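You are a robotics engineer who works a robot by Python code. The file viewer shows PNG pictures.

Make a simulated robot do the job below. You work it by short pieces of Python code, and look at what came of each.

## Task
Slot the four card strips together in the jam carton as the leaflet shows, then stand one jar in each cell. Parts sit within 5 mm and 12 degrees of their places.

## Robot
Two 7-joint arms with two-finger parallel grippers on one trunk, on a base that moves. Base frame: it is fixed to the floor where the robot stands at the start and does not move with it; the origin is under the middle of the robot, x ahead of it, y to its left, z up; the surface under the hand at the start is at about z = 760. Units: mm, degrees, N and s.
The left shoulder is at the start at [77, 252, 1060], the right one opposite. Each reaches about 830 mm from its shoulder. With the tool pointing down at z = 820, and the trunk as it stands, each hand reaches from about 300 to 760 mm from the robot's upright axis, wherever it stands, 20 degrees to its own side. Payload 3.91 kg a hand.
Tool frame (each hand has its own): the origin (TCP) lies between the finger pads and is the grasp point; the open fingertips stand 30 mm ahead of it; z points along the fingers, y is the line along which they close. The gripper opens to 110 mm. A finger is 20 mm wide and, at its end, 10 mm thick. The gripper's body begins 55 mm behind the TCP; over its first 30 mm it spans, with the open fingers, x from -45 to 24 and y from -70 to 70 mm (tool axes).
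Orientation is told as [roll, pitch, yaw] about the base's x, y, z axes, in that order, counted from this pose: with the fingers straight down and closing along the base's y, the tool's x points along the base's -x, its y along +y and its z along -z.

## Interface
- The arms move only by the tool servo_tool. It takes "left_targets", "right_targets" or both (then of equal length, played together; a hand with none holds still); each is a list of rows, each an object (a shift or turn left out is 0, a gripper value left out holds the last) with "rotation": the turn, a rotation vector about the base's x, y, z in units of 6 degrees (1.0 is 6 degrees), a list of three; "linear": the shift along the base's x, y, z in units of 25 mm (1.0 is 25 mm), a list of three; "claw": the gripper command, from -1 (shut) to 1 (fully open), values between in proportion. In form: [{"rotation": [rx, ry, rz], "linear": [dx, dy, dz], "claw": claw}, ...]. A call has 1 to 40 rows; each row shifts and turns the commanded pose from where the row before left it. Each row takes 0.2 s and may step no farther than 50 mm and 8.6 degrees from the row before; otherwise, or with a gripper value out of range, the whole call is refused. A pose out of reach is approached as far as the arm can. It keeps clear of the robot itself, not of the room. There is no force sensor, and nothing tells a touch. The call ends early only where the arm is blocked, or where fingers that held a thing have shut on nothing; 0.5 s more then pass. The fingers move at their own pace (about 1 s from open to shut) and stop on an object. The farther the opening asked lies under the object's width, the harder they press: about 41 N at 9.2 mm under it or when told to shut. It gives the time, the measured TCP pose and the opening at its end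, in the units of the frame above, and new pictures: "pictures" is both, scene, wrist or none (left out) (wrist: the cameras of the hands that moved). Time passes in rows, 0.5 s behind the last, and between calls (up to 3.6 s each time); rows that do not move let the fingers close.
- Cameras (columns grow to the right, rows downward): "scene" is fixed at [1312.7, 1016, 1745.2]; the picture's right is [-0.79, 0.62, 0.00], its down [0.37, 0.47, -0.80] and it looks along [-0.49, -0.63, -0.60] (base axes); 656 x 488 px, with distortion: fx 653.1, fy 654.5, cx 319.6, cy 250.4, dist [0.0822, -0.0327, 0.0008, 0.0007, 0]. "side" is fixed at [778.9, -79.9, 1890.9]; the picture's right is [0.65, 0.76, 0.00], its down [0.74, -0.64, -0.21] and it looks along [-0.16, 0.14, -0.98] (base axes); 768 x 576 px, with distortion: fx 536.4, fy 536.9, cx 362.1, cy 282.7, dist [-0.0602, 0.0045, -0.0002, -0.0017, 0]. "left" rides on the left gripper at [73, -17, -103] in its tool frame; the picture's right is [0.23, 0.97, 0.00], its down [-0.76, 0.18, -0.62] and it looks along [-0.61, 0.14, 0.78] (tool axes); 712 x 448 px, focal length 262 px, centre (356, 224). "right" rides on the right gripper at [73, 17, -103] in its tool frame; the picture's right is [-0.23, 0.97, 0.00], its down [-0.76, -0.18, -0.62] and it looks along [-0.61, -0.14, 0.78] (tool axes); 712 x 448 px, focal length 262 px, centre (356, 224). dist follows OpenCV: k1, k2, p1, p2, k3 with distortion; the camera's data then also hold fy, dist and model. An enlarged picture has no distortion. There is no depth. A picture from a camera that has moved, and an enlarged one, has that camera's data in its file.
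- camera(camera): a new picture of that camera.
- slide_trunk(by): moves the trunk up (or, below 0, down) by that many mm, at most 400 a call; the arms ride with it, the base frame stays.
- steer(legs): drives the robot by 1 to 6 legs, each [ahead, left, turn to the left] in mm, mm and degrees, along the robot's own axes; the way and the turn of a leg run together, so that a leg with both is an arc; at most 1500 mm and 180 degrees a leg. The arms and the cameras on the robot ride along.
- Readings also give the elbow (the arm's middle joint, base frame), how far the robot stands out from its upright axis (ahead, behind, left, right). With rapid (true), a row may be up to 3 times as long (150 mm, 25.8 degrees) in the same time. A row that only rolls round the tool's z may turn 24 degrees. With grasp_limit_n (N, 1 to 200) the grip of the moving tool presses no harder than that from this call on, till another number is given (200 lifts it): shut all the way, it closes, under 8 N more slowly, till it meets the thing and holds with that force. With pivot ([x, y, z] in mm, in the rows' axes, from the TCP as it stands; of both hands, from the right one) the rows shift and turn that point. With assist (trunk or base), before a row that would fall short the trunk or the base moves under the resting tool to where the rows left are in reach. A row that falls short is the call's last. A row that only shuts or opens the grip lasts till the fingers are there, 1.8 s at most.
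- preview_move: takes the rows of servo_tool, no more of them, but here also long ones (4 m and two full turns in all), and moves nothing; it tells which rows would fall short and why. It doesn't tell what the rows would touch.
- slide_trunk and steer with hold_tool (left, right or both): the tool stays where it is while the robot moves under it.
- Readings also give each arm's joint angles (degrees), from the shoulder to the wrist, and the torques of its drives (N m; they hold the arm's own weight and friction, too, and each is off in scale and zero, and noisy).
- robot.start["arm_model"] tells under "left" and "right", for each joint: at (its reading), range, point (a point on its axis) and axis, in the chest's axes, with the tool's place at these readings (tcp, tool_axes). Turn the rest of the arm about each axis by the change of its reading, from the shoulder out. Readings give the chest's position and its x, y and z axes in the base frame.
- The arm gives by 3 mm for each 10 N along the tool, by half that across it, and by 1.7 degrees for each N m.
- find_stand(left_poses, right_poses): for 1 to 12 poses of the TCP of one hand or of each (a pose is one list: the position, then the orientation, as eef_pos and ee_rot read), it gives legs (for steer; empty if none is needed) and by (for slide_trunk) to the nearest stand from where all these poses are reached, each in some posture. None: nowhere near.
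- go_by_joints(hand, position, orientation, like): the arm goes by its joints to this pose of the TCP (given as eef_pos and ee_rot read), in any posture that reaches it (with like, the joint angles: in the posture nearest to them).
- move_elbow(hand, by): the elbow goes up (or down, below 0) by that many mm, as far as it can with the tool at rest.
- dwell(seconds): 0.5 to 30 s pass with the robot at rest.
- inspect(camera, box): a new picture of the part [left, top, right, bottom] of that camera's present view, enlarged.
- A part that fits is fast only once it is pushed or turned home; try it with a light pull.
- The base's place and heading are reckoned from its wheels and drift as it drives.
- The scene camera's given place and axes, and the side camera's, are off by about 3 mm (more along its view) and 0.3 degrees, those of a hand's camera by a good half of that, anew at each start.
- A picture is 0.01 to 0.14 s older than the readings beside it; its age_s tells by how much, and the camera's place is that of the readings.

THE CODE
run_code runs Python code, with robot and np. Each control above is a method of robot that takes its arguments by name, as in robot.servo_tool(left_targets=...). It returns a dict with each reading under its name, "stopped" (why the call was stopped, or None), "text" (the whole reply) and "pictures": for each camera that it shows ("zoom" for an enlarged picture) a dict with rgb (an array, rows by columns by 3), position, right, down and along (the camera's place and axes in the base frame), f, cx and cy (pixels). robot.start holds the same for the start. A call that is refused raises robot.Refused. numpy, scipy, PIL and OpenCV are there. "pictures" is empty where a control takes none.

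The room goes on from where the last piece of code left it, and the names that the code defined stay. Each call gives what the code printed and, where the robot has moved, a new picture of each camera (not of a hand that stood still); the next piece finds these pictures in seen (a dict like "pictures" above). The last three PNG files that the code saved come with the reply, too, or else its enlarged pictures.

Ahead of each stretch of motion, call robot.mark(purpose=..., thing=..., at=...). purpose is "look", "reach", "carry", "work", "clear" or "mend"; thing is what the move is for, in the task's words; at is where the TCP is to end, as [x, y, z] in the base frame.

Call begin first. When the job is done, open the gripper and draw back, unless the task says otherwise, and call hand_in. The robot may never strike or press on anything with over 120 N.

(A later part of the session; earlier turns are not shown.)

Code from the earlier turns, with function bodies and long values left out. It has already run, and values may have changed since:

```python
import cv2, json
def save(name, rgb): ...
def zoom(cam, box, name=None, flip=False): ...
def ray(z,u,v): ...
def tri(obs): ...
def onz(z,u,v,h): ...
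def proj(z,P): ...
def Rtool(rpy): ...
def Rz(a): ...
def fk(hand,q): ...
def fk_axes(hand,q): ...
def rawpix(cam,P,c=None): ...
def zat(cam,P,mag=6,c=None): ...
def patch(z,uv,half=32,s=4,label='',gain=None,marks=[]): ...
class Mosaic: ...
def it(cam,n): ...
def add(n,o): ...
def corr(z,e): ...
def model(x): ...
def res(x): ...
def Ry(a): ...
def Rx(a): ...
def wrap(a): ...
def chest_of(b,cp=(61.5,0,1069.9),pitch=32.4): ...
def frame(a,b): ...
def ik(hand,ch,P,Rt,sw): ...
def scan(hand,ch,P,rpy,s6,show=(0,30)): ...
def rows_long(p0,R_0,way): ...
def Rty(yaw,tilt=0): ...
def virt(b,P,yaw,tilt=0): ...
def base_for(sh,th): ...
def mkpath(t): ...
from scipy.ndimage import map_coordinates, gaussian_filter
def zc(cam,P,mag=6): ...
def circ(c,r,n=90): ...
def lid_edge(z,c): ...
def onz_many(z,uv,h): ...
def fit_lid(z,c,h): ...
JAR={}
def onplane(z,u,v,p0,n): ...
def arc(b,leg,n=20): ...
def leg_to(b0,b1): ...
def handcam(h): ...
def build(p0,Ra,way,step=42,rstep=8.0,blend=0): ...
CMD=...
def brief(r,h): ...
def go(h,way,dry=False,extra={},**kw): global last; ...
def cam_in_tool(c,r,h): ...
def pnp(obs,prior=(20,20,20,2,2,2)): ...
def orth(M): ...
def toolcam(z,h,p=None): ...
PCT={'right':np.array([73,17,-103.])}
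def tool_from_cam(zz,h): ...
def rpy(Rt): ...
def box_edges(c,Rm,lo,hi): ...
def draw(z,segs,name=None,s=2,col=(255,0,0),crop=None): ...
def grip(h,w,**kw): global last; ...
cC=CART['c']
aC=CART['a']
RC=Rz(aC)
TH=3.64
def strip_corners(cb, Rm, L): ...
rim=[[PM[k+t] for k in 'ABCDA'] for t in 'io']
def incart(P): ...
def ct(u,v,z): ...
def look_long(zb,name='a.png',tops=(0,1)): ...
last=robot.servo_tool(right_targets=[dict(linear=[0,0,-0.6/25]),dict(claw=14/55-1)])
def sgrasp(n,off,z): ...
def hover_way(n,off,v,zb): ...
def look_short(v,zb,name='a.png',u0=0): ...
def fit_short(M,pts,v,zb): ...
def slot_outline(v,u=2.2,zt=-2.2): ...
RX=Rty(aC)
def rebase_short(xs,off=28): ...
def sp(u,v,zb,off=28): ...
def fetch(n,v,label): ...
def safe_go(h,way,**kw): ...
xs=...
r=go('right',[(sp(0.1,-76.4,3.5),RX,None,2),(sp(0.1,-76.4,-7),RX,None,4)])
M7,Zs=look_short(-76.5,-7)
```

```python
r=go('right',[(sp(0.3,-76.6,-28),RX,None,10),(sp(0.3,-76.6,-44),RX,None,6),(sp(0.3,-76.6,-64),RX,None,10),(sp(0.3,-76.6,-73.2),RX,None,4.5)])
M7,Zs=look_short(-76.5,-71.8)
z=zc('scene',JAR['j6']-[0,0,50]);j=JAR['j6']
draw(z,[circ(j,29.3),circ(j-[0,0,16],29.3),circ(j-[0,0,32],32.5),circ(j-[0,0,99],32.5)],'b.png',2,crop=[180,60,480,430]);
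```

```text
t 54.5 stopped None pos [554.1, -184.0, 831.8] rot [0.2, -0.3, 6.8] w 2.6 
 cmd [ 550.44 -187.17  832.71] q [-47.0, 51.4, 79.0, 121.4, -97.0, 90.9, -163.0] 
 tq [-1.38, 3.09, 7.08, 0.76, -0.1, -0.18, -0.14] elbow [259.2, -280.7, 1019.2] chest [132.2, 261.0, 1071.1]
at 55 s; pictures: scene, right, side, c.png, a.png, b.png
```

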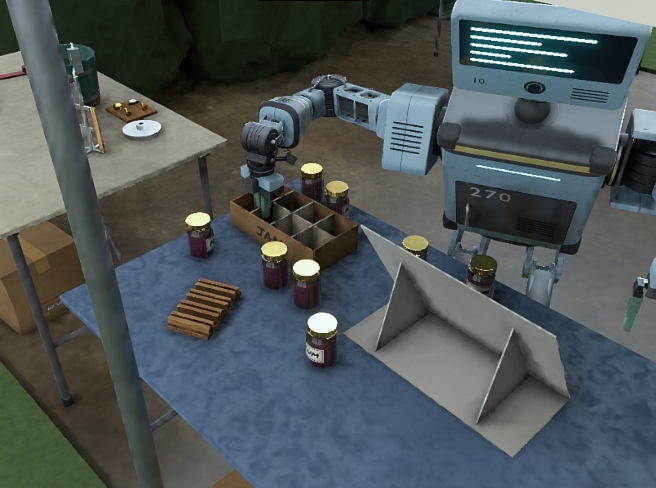

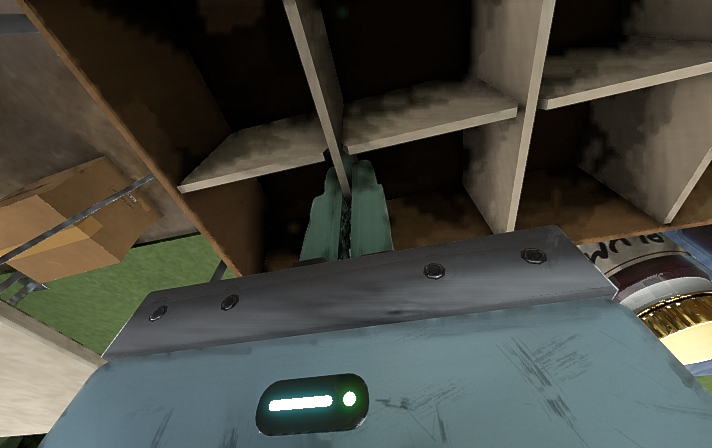

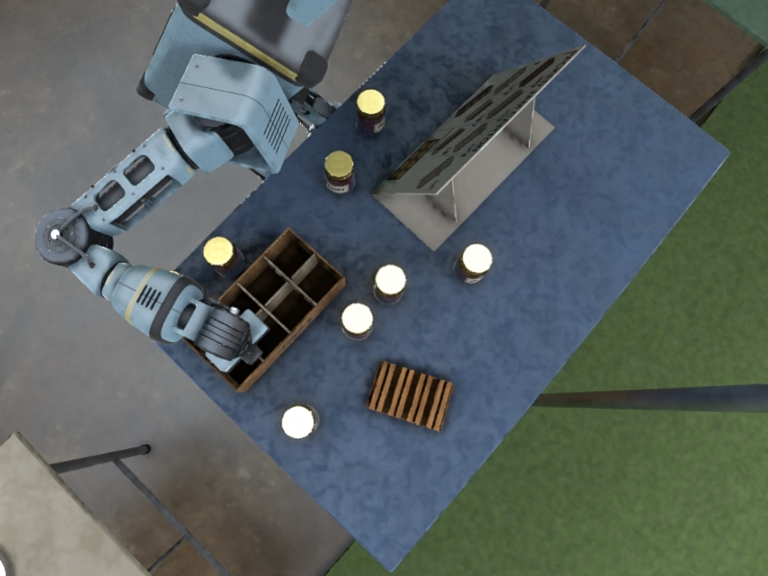

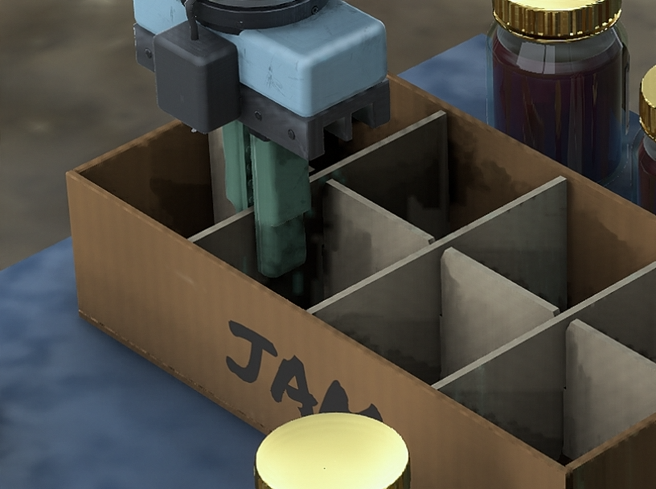

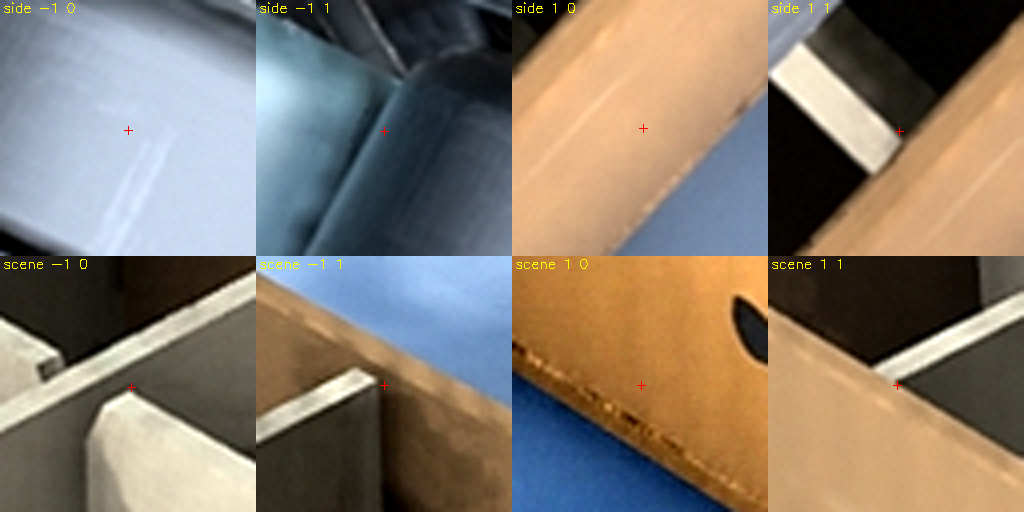

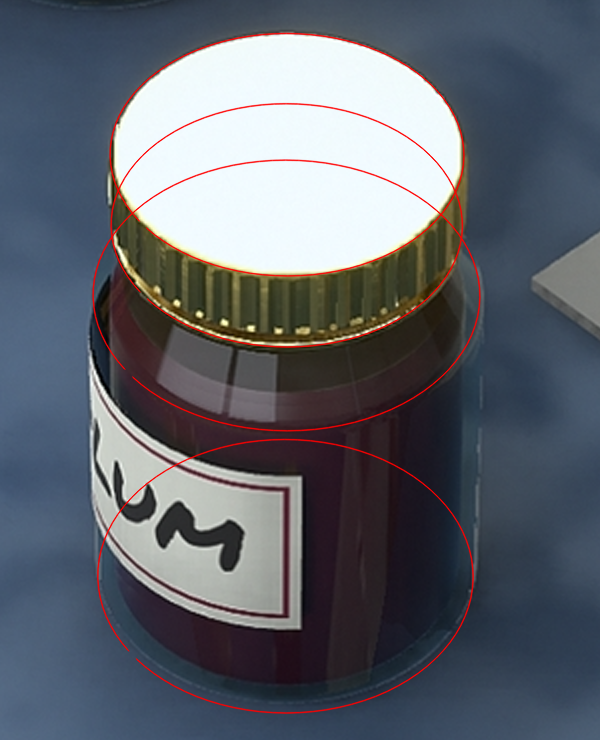

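```python
robot.mark(purpose='clear',thing='third short card strip',at=ct(28,-76.5,80).tolist())
r=grip('right',26)
CMD['right'][0]=CMD['right'][0]+RC@[1.2,0.3,0.6]
RJ=Rty(aC-45);ZG=871.0
def jp(n,z): return np.r_[JAR[n][:2],z]
robot.mark(purpose='reach',thing='first jar',at=jp('j3',ZG).tolist())
way=[(ct(28.5,-76.7,42),RX,40,22),(ct(42,-78,82),RX,84,35),(jp('j3',920)-[10,0,0],RJ,84),(jp('j3',898),RJ,84,24),(jp('j3',ZG),RJ,84,14)]
r=safe_go('right',way,blend=0.8)
zf=zoom('right',[200,30,520,260],'b.png')
zs=zc('scene',jp('j3',850));save('c.png',zs['rgb'])
```

```text
t 55.1 stopped None pos [552.0, -182.6, 830.3] rot [0.0, -0.4, 6.7] w 26.0 
 cmd [ 550.44 -187.17  832.71] q [-47.0, 51.2, 78.7, 121.5, -97.3, 90.5, -163.0] 
 tq [-1.88, 4.06, 8.84, 0.07, 0.17, 0.1, -0.06] elbow [258.1, -279.4, 1017.9] chest [132.3, 260.9, 1071.1]
t 58.0 stopped None pos [734.5, -197.1, 868.9] rot [-0.4, -0.2, -38.4] w 83.9 
 cmd [ 732.03 -201.5   871.  ] q [-49.7, 81.9, 83.7, 82.2, -91.6, 91.4, -127.1] 
 tq [6.23, 2.9, 9.07, -0.29, -0.02, 0.1, -0.11] elbow [427.0, -245.4, 1055.6] chest [132.3, 261.1, 1069.8]
at 58 s; pictures: scene, right, side, b.png, c.png
```

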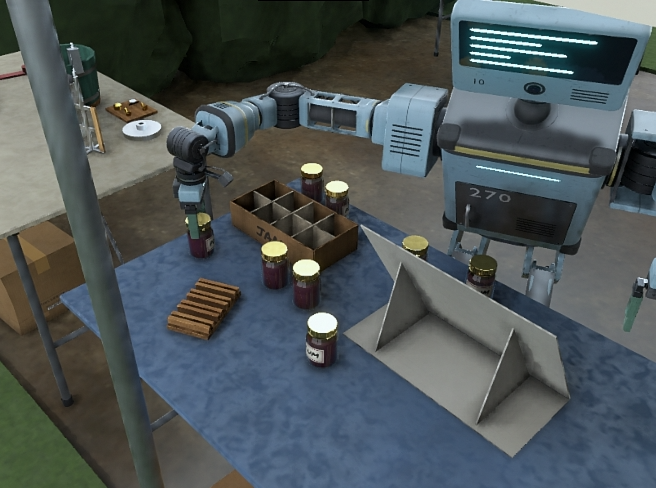

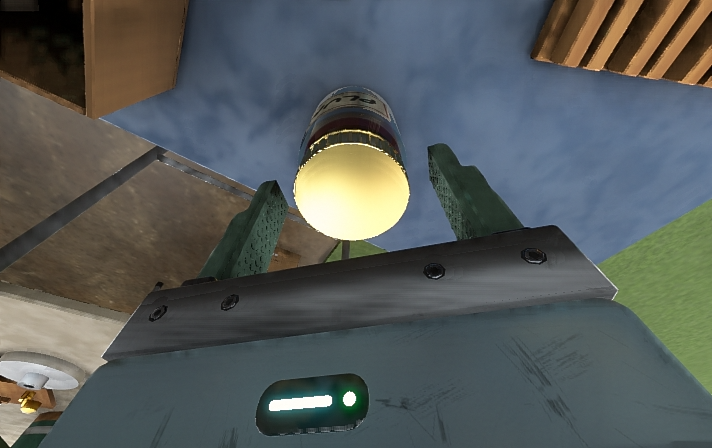

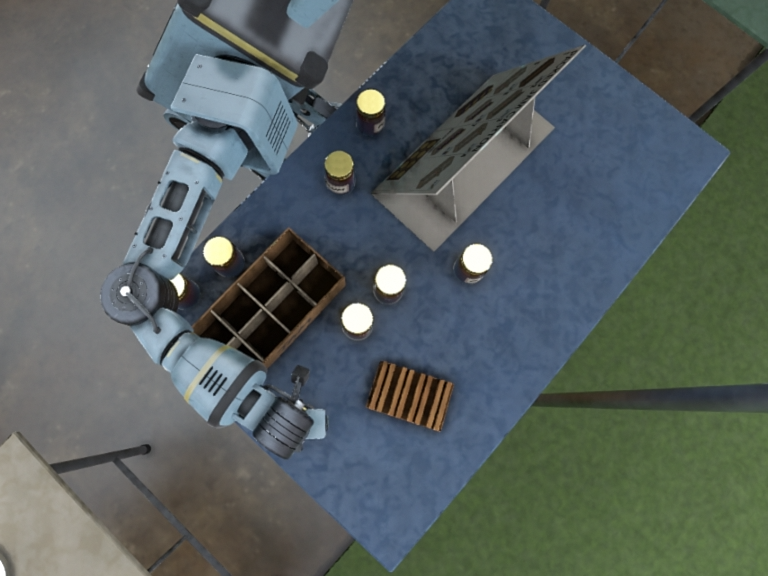

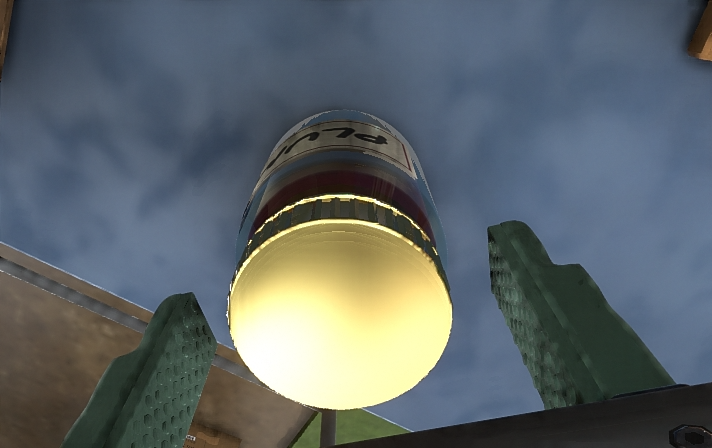

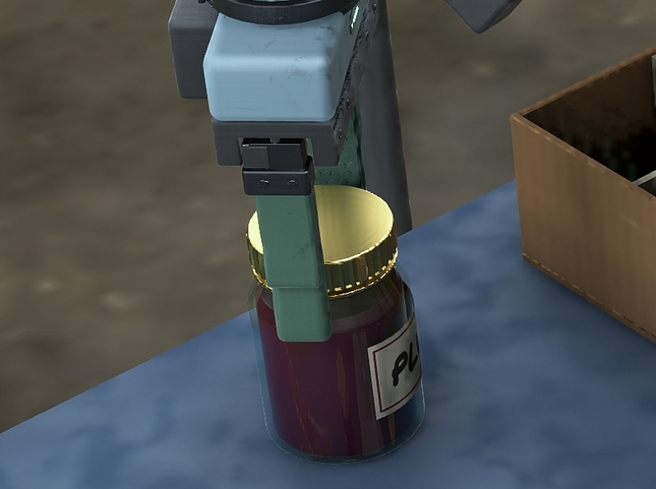

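```python
from scipy.optimize import minimize
import itertools
def samp(g,uv): return map_coordinates(g,[uv[:,1],uv[:,0]],order=1,mode='nearest')
def lid_in_tool(h,name=None,tilt=0,x0=(0,0,11),rng=6):
    z=toolcam(zoom(h,[220,70,490,265]),h);im=z['rgb'].astype(float);g0=(im[...,0]+im[...,1])/2;Rm=Ry(tilt)
    ci_,co_=circ([0,0,0],28.6)@Rm.T,circ([0,0,0],30.2)@Rm.T
    def sc(x,g): return -np.mean(np.clip(samp(g,proj(z,ci_+x))-samp(g,proj(z,co_+x)),-20,70))
    g=gaussian_filter(g0,3);best=min((np.array(x0)+d for d in itertools.product(np.arange(-rng,rng+1,2.),repeat=3)),key=lambda x:sc(x,g))
    for s_ in (3,1.2):
        g=gaussian_filter(g0,s_);res_=minimize(sc,best,args=(g,),method='Nelder-Mead',options=dict(initial_simplex=best+np.r_[np.zeros((1,3)),np.eye(3)*0.8],xatol=0.02));best=res_.x
    if name: draw(z,[circ([0,0,0],29.4)@Rm.T+best],name,1)
    print('lid in tool',best,round(-res_.fun,1));return best
lt=lid_in_tool('right','a.png')
```

```text
lid in tool [-0.22 -0.66 11.73] 70.0
at 58 s; pictures: a.png
```

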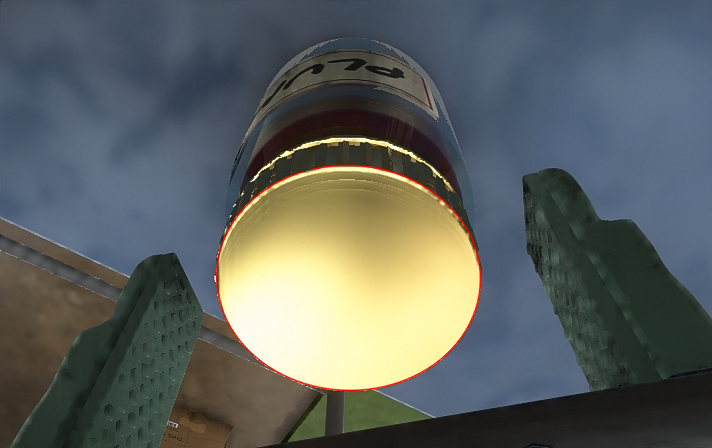

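```python
r=grip('right',0,grasp_limit_n=35);assert 54<r['right_gripper_width']<63
VC=[-114.7,-38.8,37.0,113.7];UC={'far':38.4,'near':-38.2}
def cell(row,i,z): return ct(UC[row],VC[i],z-cC[2])
ZH=953.0
robot.mark(purpose='carry',thing='first jar',at=cell('far',0,874).tolist())
def carry_way(P0,P1,Ra,Rb,top=972):
    d=np.r_[(P1-P0)[:2],0];d/=np.linalg.norm(d);f=lambda P,z:np.r_[P[:2],z]
    return [(f(P0,890),Ra,None,16),(f(P0,top-12)+d*8,Ra,None,32),(f(P0,top)+d*35,Ra,None,34),(f(P1,top)-d*14,Rb,None,34),(f(P1,ZH+8),Rb,None,16),(f(P1,ZH),Rb,None,9)]
r=safe_go('right',carry_way(JAR['j3'],cell('far',0,0),RJ,RJ),blend=0.8)
GRID=dict(u=0.2,v=[-76.8,-0.9,74.8])
def grid_pose(h,name=None,jars=[],rng=5):
    """true TCP from the hand camera's view of rim and strips"""
    z=toolcam(handcam(h),h);Rt=Rtool(last[h+'_ee_rot']);p0=CMD[h][0];cu=incart(p0+Rt@PCT[h]);im=z['rgb'].astype(float)
    P=[];N=[];K=[]
    for v in GRID['v']:
        s_=np.sign(v-cu[1])
        for u in np.r_[-70:-8:2.,10:71:2.]: P.append([u,v+s_*TH/2,-1.8]);N.append([0,s_,0]);K.append(0)
    s_=np.sign(GRID['u']-cu[0])
    for v in np.arange(-146,147,2.):
        if min(abs(v-np.array(GRID['v'])))>9: P.append([GRID['u']+s_*TH/2,v,-1.8]);N.append([s_,0,0]);K.append(0)
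    for s_ in (-1,1):
        if s_*cu[0]<76:
            for v in np.arange(-150,151,3.): P.append([s_*78.3,v,-0.2]);N.append([s_,0,0]);K.append(1)
        if s_*cu[1]<152:
            for u in np.arange(-74,75,3.): P.append([u,s_*154.3,-0.2]);N.append([0,s_,0]);K.append(1)
    P=np.array(P)@RC.T+cC;N=np.array(N,float)@RC.T;K=np.array(K)
    uv=proj(z,(P-p0)@Rt);ok=(uv[:,0]>8)&(uv[:,0]<704)&(uv[:,1]>6)&(uv[:,1]<300-0.145*uv[:,0])
    ok&=~((abs(uv[:,0]-352)<62)&(uv[:,1]>78))&~((abs(uv[:,0]-360)<60+0.9*(uv[:,1]-135))&(uv[:,1]>135))
    P,N,K,uv=P[ok],N[ok],K[ok],uv[ok];n=proj(z,(P+N-p0)@Rt)-uv;n/=np.linalg.norm(n,axis=1)[:,None]
    A=np.log(im.mean(2)+8);B=2*(im[...,0]-im[...,2])/(im[...,0]+im[...,2]+20)
    def sc(x,a,b,w):
        q=proj(z,(P-p0-x)@Rt);d=np.where(K==0,samp(a,q-n*w)-samp(a,q+n*w),samp(b,q-n*w)-samp(b,q+n*w));return -np.mean(np.tanh(d))
    A=np.sqrt(im.mean(2))/4
    a,b=gaussian_filter(A,1.2),gaussian_filter(B,1.2)
    best=min((np.array(d) for d in itertools.product(np.arange(-rng,rng+.1,1.25),repeat=3)),key=lambda x:sc(x,a,b,1.5))
    a,b=gaussian_filter(A,0.7),gaussian_filter(B,0.7)
    res_=minimize(sc,best,args=(a,b,0.8),method='Nelder-Mead',options=dict(initial_simplex=best+np.r_[np.zeros((1,3)),np.eye(3)*0.6],xatol=0.02));x=res_.x
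    print('TCP true - cmd (u,v,z)',RC.T@x,'score',round(-res_.fun,2),len(P))
    if name:
        im2=draw(z,[],None,2)
        for q in proj(z,(P-p0-x)@Rt): cv2.circle(im2,tuple(np.round((q+.5)*2-.5).astype(int).tolist()),1,(255,0,0),-1)
        save(name,im2[:620])
    return p0+x,Rt
def hover_check(h,row,i,tilt=0):
    lt=lid_in_tool(h,None,tilt);p,Rt=grid_pose(h,'a.png');top=p+Rt@lt;bot=top+Rt@Ry(tilt)@[0,0,98.5]
    print('lid',incart(top)-[UC[row],VC[i],0],'foot',incart(bot)-[UC[row],VC[i],0])
    z=zc('scene',top-[0,0,60]);draw(z,[circ(top,29.4),circ(bot+[0,0,4],33.2)]+rim,'b.png',2,crop=[170,80,490,420])
    return p,top,bot
p,top,bot=hover_check('right','far',0)
```

```text
t 59.2 stopped None pos [734.5, -197.1, 869.3] rot [-0.3, -0.2, -38.4] w 57.9 
 cmd [ 732.03 -201.5   871.  ] q [-49.6, 81.9, 83.7, 82.3, -91.6, 91.4, -127.1] 
 tq [5.99, 3.29, 8.72, -0.75, 0.02, -0.06, -0.11] elbow [429.2, -244.0, 1051.1] chest [132.3, 261.1, 1069.8]
t 61.8 stopped None pos [566.5, -220.4, 950.5] rot [-0.3, -0.2, -38.4] w 57.9 
 cmd [ 565.04 -223.78  953.  ] q [-47.1, 55.9, 100.4, 112.4, -88.5, 110.0, -123.4] 
 tq [-0.69, 3.85, 9.49, -0.28, -0.04, -0.06, -0.13] elbow [281.0, -280.8, 1031.9] chest [133.6, 260.0, 1070.7]
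lid in tool [-0.49 -0.48 13.13] 69.4
TCP true - cmd (u,v,z) [ 0.93 -0.15 -1.25] score 0.58 118
lid [  0.92  -0.91 102.72] foot [ 0.8  -1.52  4.22]
at 62 s; pictures: scene, right, side, a.png, b.png
```

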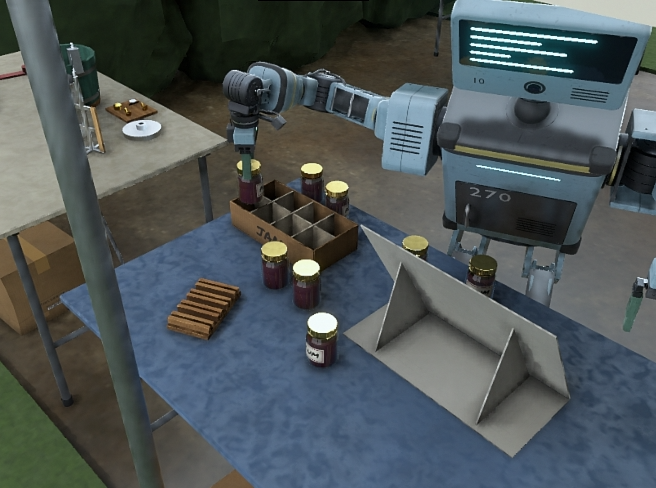

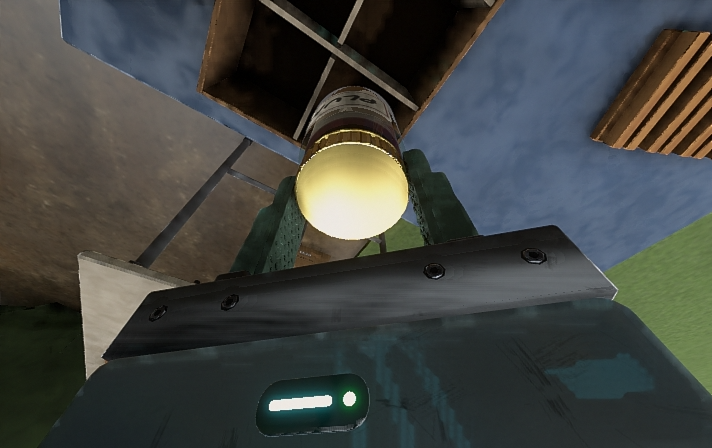

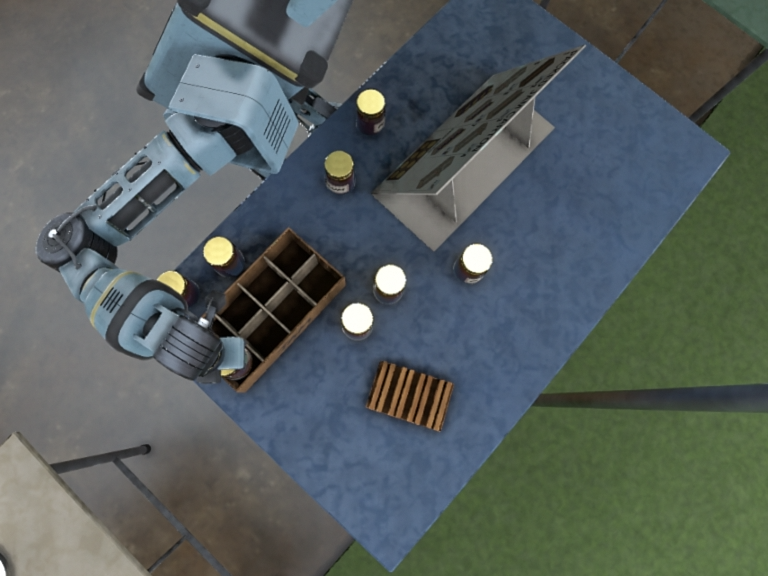

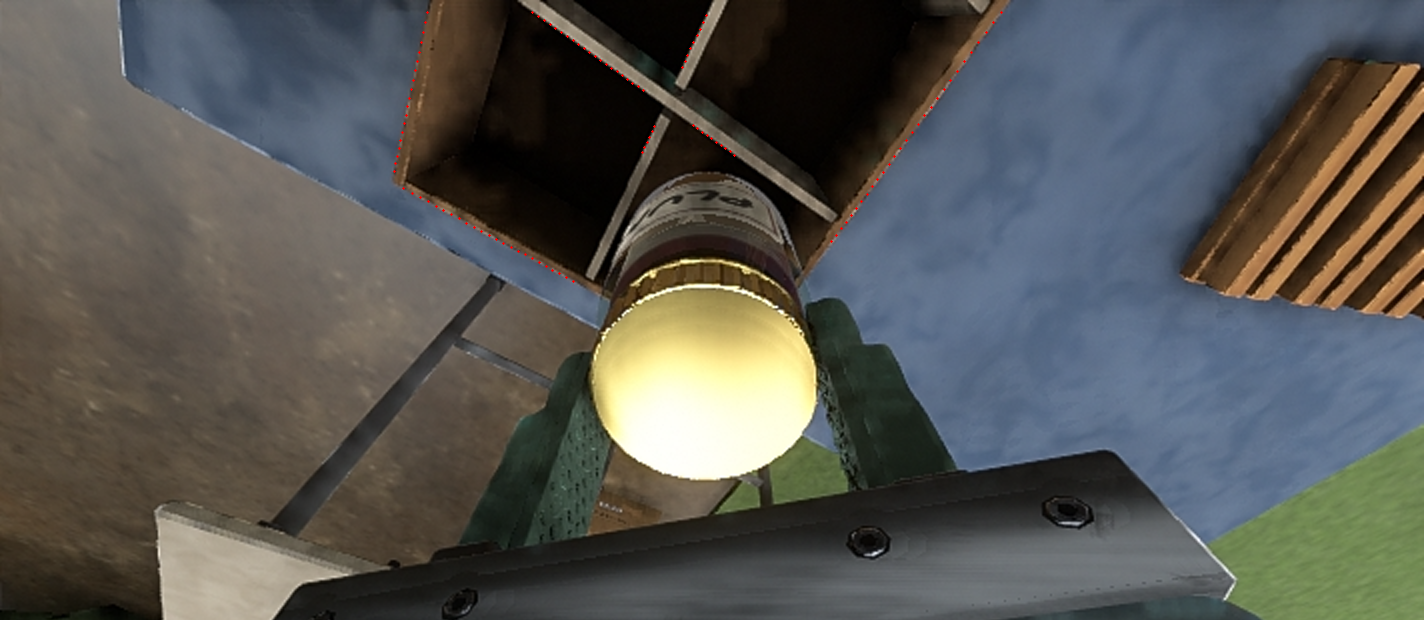

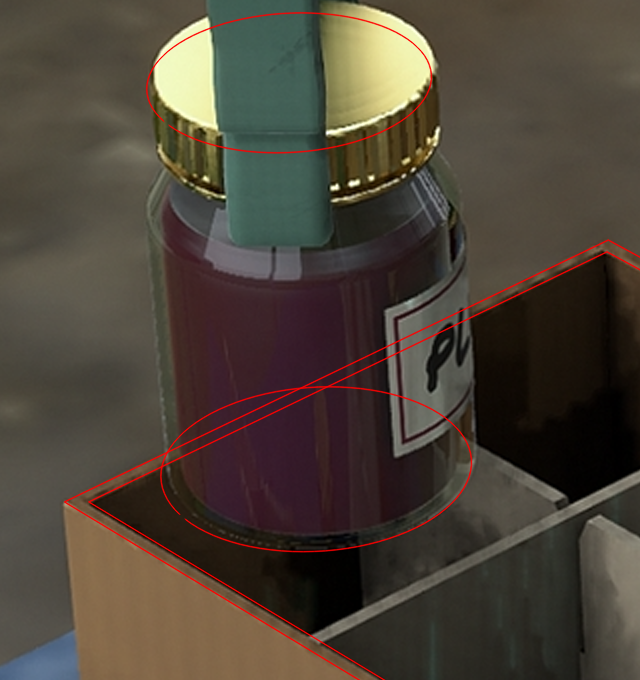

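```python
def lid_scene(top,cam='scene'):
    z=zc(cam,top-[0,0,60]);im=z['rgb'].astype(float);g0=(im[...,0]+im[...,1])/2
    ci_,co_=circ([0,0,0],27.4),circ([0,0,0],29.8);B=np.array([z['right'],z['down']])
    def sc(x,g): return -np.mean(np.clip(samp(g,proj(z,ci_+top+x@B))-samp(g,proj(z,co_+top+x@B)),-10,200))
    g=gaussian_filter(g0,1.2);best=min((np.array(d) for d in itertools.product(np.arange(-8,8.1,1),repeat=2)),key=lambda x:sc(x,g))
    best=minimize(sc,best,args=(g,),method='Nelder-Mead',options=dict(initial_simplex=best+np.r_[np.zeros((1,2)),np.eye(2)*0.5],xatol=0.02)).x
    return z,top+best@B
def hover_check(h,row,i,tilt=0,rng=5):
    lt=lid_in_tool(h,None,tilt);p,Rt=grid_pose(h,'a.png',rng=rng);top=p+Rt@lt
    z,q=lid_scene(top);A=np.zeros((3,3));b=np.zeros(3);pc=p+Rt@PCT[h]
    for o,t,w in [(pc,top,1),(z['position'],q,3)]:
        d=(t-o)/np.linalg.norm(t-o);M=w*(np.eye(3)-np.outer(d,d));A+=M;b+=M@t
    A+=0.03*np.eye(3);b+=0.03*top
    top2=np.linalg.solve(A,b);bot=top2+Rt@Ry(tilt)@[0,0,98.5]
    print('hand cam only',incart(top)-[UC[row],VC[i],0],'both: lid',incart(top2)-[UC[row],VC[i],0],'foot',incart(bot)-[UC[row],VC[i],0])
    draw(z,[circ(top2,28.6),circ(top2-[0,0,94.5],33.2)]+rim,'b.png',2,crop=[170,70,490,420])
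    return top2,bot
top,bot=hover_check('right','far',0)
```

```text
lid in tool [-0.5  -0.48 13.15] 69.4
TCP true - cmd (u,v,z) [ 0.93 -0.15 -1.25] score 0.58 118
hand cam only [  0.93  -0.92 102.69] both: lid [  0.18   0.27 105.8 ] foot [ 0.06 -0.34  7.31]
at 62 s; pictures: a.png, b.png
```

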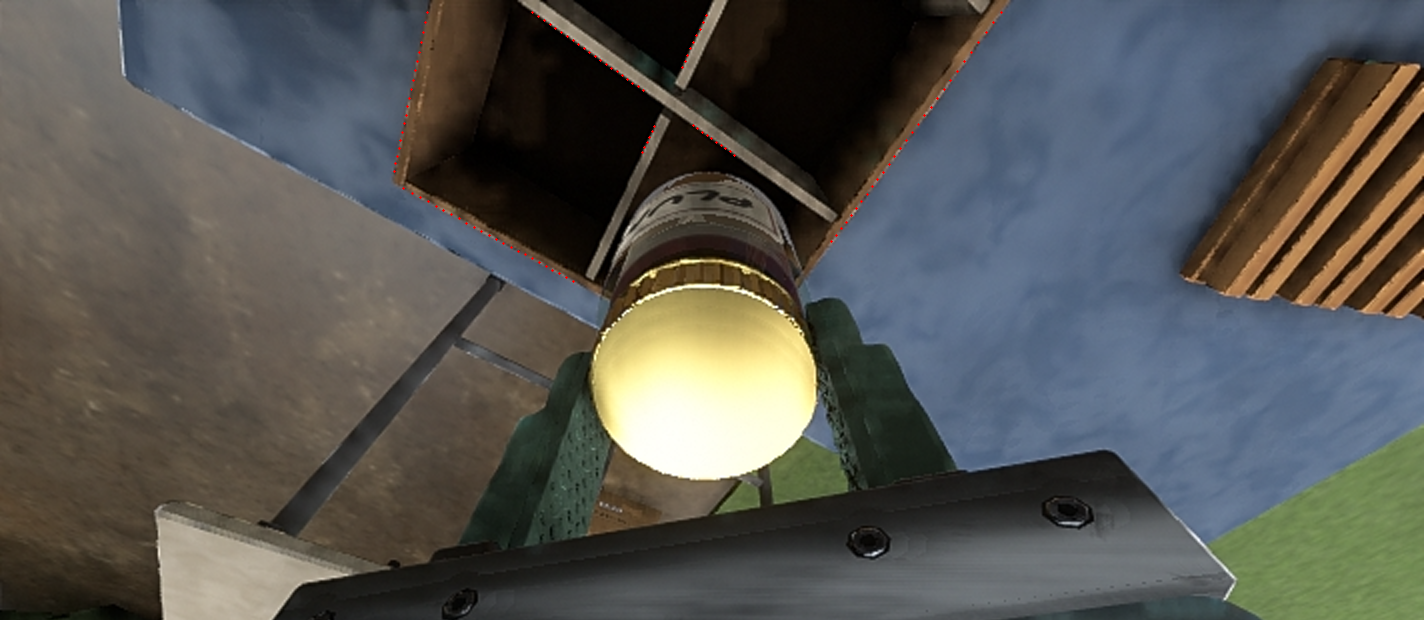

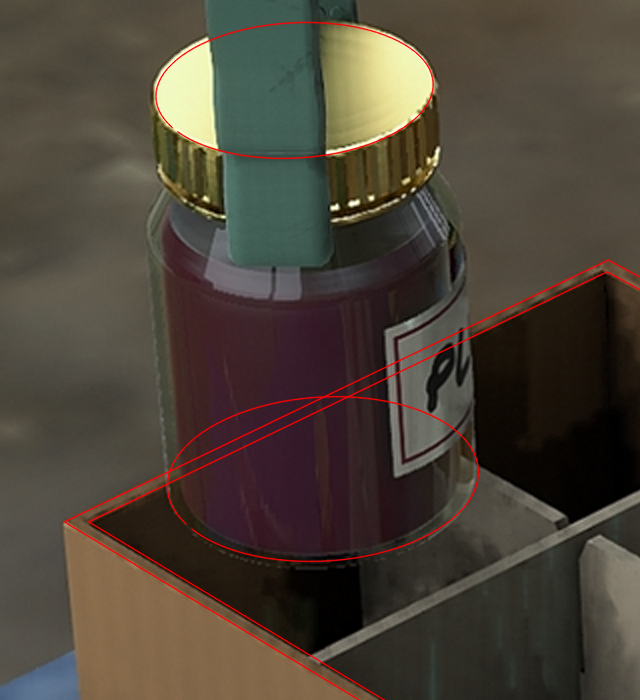

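```python
def lower(h,row,i,top,bot):
    P,Rt=CMD[h];e=np.r_[((top+bot)/2-cell(row,i,0))[:2],0];assert np.linalg.norm(e)<7,e
    dz=top[2]-863.4+1.0;Q=P-e
    r=safe_go(h,[(Q-[0,0,3],Rt,None,3.5),(Q-[0,0,14],Rt,None,7),(Q-[0,0,dz-10],Rt,None,18),(Q-[0,0,dz],Rt,None,5)])
    z,q=lid_scene(cell(row,i,863.4));print('lid off in scene view (right,down)',np.array([z['right'],z['down']])@(q-cell(row,i,863.4)))
    draw(z,[circ(cell(row,i,863.4),28.6)]+rim,'c.png',1)
    CMD[h][0]=CMD[h][0]+0.5*e
lower('right','far',0,top,bot)
```

```text
t 63.8 stopped None pos [565.9, -219.9, 871.9] rot [-0.3, -0.2, -38.4] w 57.9 
 cmd [ 564.91 -223.76  873.68] q [-45.9, 52.6, 86.4, 114.4, -94.4, 98.2, -124.4] 
 tq [-2.04, 4.6, 8.56, -0.33, -0.01, -0.03, -0.04] elbow [268.0, -281.1, 1021.3] chest [133.4, 260.3, 1070.7]
lid off in scene view (right,down) [ 0.58 -0.21]
at 64 s; pictures: scene, right, side, c.png
```

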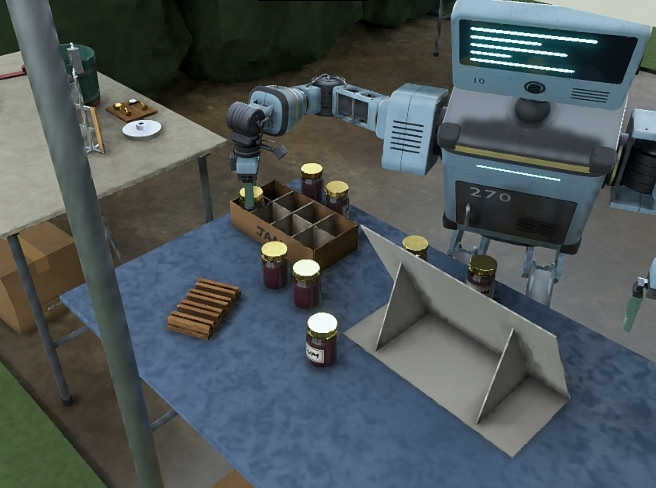

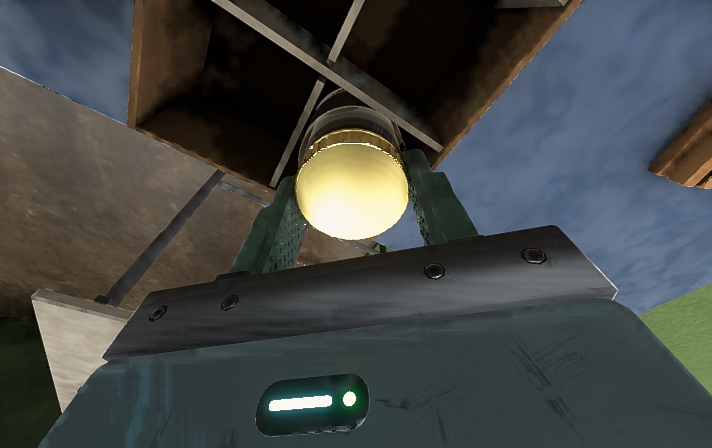

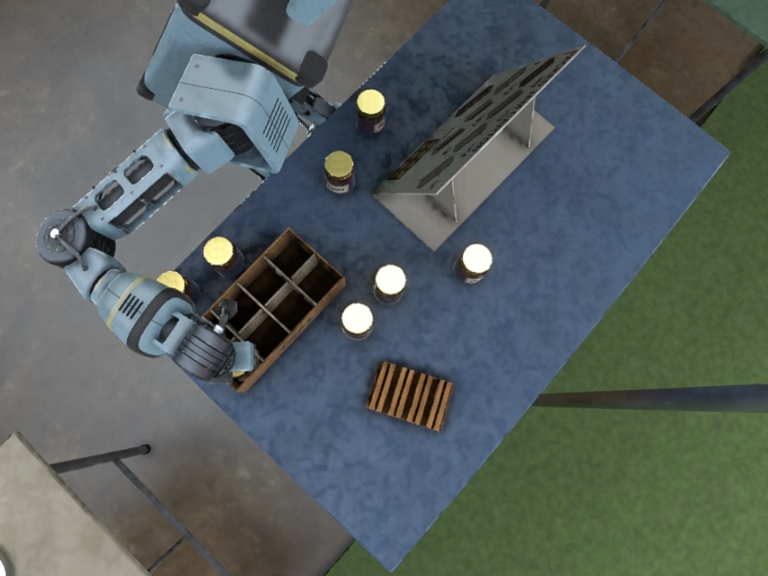

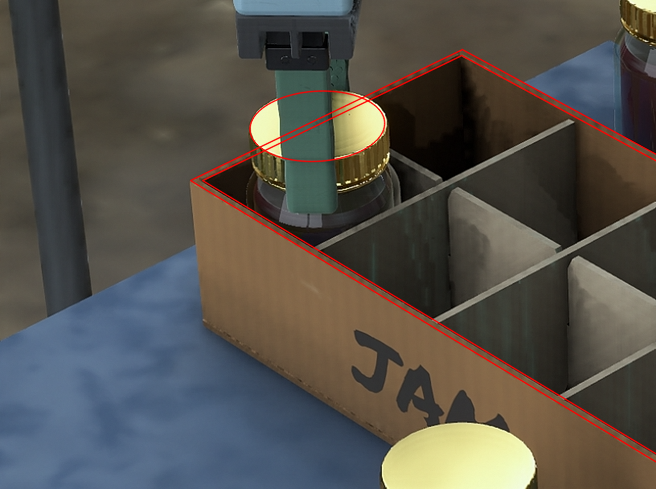

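```python
def release(h,label):
    robot.mark(purpose='clear',thing=label,at=(CMD[h][0]+[0,0,45]).tolist());grip(h,80)
def reach_way(h,n,Rb,w=84,top=920):
    P,Ra=CMD[h];d=np.r_[(JAR[n]-P)[:2],0];d/=np.linalg.norm(d)
    return [(np.r_[P[:2],903],Ra,w,18),(np.r_[P[:2],top]+d*14,Ra,w,28),(jp(n,top)-d*12,Rb,w),(jp(n,900),Rb,w,24),(jp(n,ZG),Rb,w,14)]
def pick_and_hover(h,n,row,i,label,Rb=None,tilt=0,way=None):
    lt=lid_in_tool(h,None,tilt);assert abs(lt[0])<3.5 and abs(lt[1])<3.5 and 8<lt[2]<15
    r=grip(h,0,grasp_limit_n=35);assert 54<r[h+'_gripper_width']<63
    robot.mark(purpose='carry',thing=label,at=cell(row,i,874).tolist())
    Ra=CMD[h][1];safe_go(h,way or carry_way(CMD[h][0],cell(row,i,0),Ra,Ra if Rb is None else Rb),blend=0.8)
    return hover_check(h,row,i,tilt)
release('right','first jar')
robot.mark(purpose='reach',thing='second jar',at=jp('j4',ZG).tolist())
safe_go('right',reach_way('right','j4',RJ),blend=0.8)
top,bot=pick_and_hover('right','j4','far',1,'second jar')
```

```text
t 64.6 stopped None pos [566.0, -218.8, 871.0] rot [-0.3, -0.2, -38.4] w 79.5 
 cmd [ 564.98 -223.77  873.68] q [-45.9, 52.6, 86.1, 114.4, -94.5, 97.9, -124.4] 
 tq [-1.47, 3.72, 8.73, 0.27, 0.05, 0.04, -0.08] elbow [268.0, -281.1, 1021.3] chest [133.3, 260.3, 1070.7]
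t 67.2 stopped None pos [657.3, 15.0, 868.7] rot [-0.4, -0.2, -38.4] w 83.6 
 cmd [655.56  10.66 871.  ] q [-49.8, 89.0, 82.0, 117.3, -90.4, 90.2, -85.0] 
 tq [8.72, 2.92, 8.65, -0.74, 0.11, 0.05, -0.15] elbow [460.4, -223.3, 1057.8] chest [133.4, 260.2, 1071.2]
lid in tool [-0.31 -1.06 11.87] 70.0
t 68.6 stopped None pos [657.3, 14.8, 869.0] rot [-0.1, -0.1, -38.4] w 57.4 
 cmd [655.56  10.66 871.  ] q [-49.7, 88.9, 81.9, 117.3, -90.4, 90.1, -85.1] 
 tq [8.53, 2.18, 8.63, -0.55, 0.0, -0.16, -0.1] elbow [460.4, -223.3, 1057.8] chest [133.2, 260.1, 1071.2]
t 71.2 stopped None pos [556.8, -145.0, 950.5] rot [-0.2, -0.1, -38.4] w 57.4 
 cmd [ 555.94 -148.43  953.  ] q [-44.5, 59.0, 99.0, 124.3, -84.3, 110.6, -107.5] 
 tq [0.4, 4.47, 9.03, -0.82, 0.05, 0.04, -0.07] elbow [304.4, -278.0, 1031.9] chest [132.8, 260.8, 1069.6]
lid in tool [-0.05 -0.22 12.17] 64.0
TCP true - cmd (u,v,z) [ 0.6   0.62 -1.  ] score 0.56 169
hand cam only [  0.46   0.39 103.92] both: lid [ -0.04   1.15 106.14] foot [-0.16  0.79  7.64]
at 71 s; pictures: scene, right, side, a.png, b.png
```

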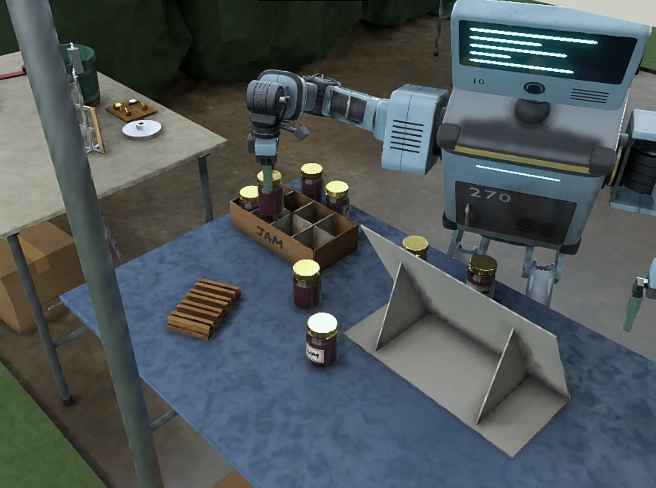

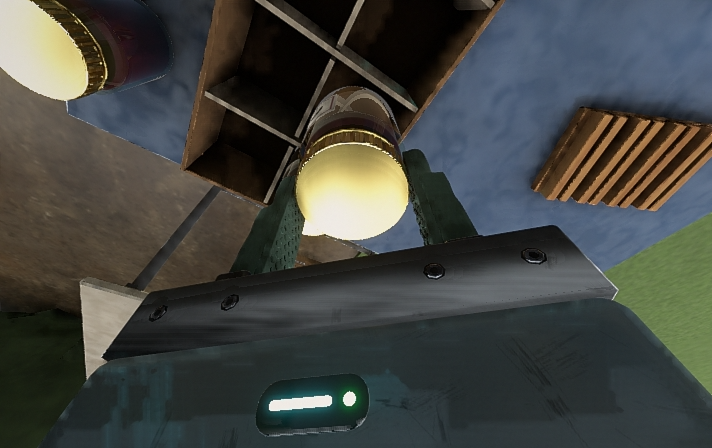

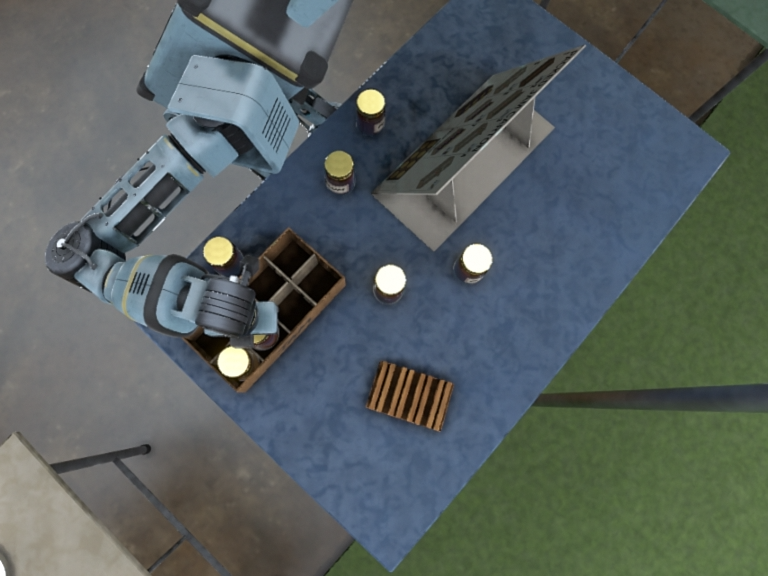

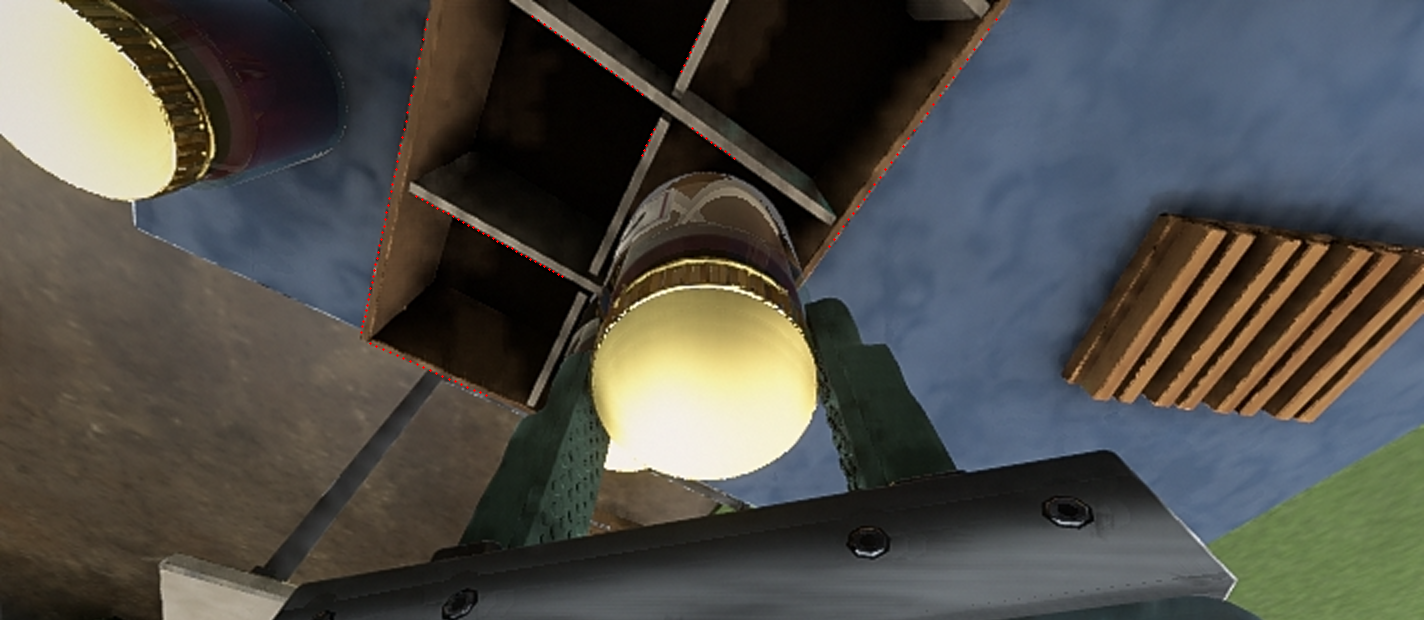

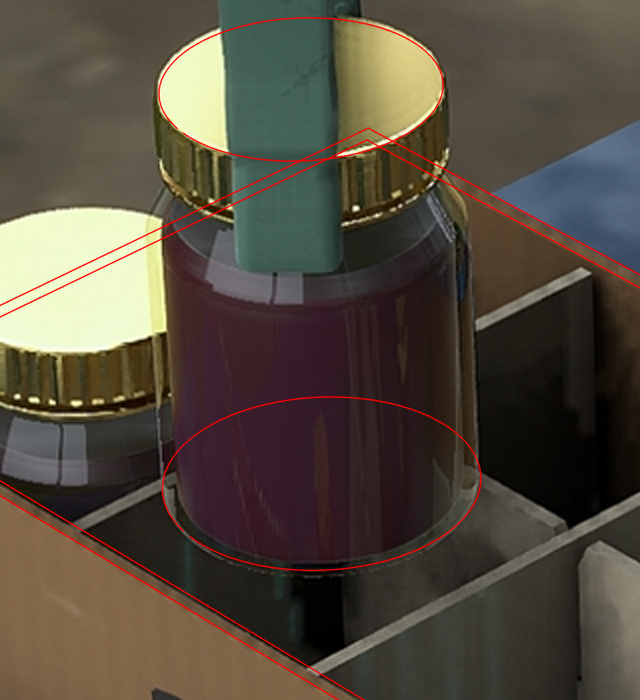

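```python
def seated(row,i):
    z,q=lid_scene(cell(row,i,863.4));d=np.array([z['right'],z['down']])@(q-cell(row,i,863.4));assert np.all(np.abs(d)<2.5),d
lower('right','far',1,top,bot);seated('far',1)
release('right','second jar')
robot.mark(purpose='reach',thing='third jar',at=jp('j5',ZG).tolist())
safe_go('right',reach_way('right','j5',RJ),blend=0.8)
top,bot=pick_and_hover('right','j5','far',2,'third jar')
```

```text
t 73.2 stopped None pos [557.8, -145.0, 872.9] rot [-0.2, -0.4, -38.4] w 57.4 
 cmd [ 556.16 -149.38  873.35] q [-46.8, 55.5, 85.8, 126.2, -92.6, 97.3, -109.5] 
 tq [-0.87, 4.18, 7.63, 0.15, 0.44, 0.09, -0.1] elbow [281.4, -282.3, 1025.7] chest [132.8, 260.2, 1068.3]
lid off in scene view (right,down) [-0.44 -0.76]
t 73.8 stopped None pos [557.1, -145.2, 871.1] rot [-0.1, -0.4, -37.9] w 80.2 
 cmd [ 556.05 -148.9   873.35] q [-46.8, 55.4, 85.4, 126.2, -92.8, 97.0, -110.0] 
 tq [-0.5, 3.05, 8.29, -0.39, 0.15, 0.02, -0.09] elbow [281.4, -282.3, 1025.7] chest [132.9, 260.4, 1068.2]
t 76.6 stopped None pos [642.9, 114.4, 867.5] rot [-0.1, -0.3, -38.4] w 83.9 
 cmd [640.04 110.8  871.  ] q [-47.9, 103.2, 79.3, 120.1, -89.0, 88.1, -68.3] 
 tq [11.45, 2.29, 8.51, -0.4, 0.04, -0.09, -0.1] elbow [522.9, -169.8, 1070.4] chest [132.9, 260.4, 1068.2]
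lid in tool [-0.53 -0.93 11.  ] 70.0
t 77.8 stopped None pos [642.7, 114.3, 867.6] rot [-0.1, -0.3, -38.3] w 57.1 
 cmd [640.04 110.8  871.  ] q [-47.8, 103.1, 79.2, 120.1, -89.0, 88.0, -68.4] 
 tq [11.92, 2.21, 8.39, -0.62, 0.02, -0.12, -0.15] elbow [523.6, -167.9, 1069.1] chest [132.8, 260.3, 1068.2]
t 80.5 stopped None pos [549.1, -70.4, 949.9] rot [-0.2, -0.3, -38.2] w 57.1 
 cmd [546.86 -73.18 953.  ] q [-40.4, 66.1, 95.3, 133.3, -80.6, 110.3, -90.7] 
 tq [2.68, 5.03, 8.13, -1.88, -0.05, 0.03, -0.11] elbow [346.6, -274.1, 1030.2] chest [133.5, 260.4, 1069.8]
lid in tool [ 0.05 -0.37 11.39] 64.3
TCP true - cmd (u,v,z) [ 1.01 -0.2  -1.48] score 0.58 215
hand cam only [  0.73  -0.5  104.22] both: lid [  0.2    0.31 106.06] foot [ 0.32 -0.3   7.56]
at 80 s; pictures: scene, right, side, c.png, a.png, b.png
```

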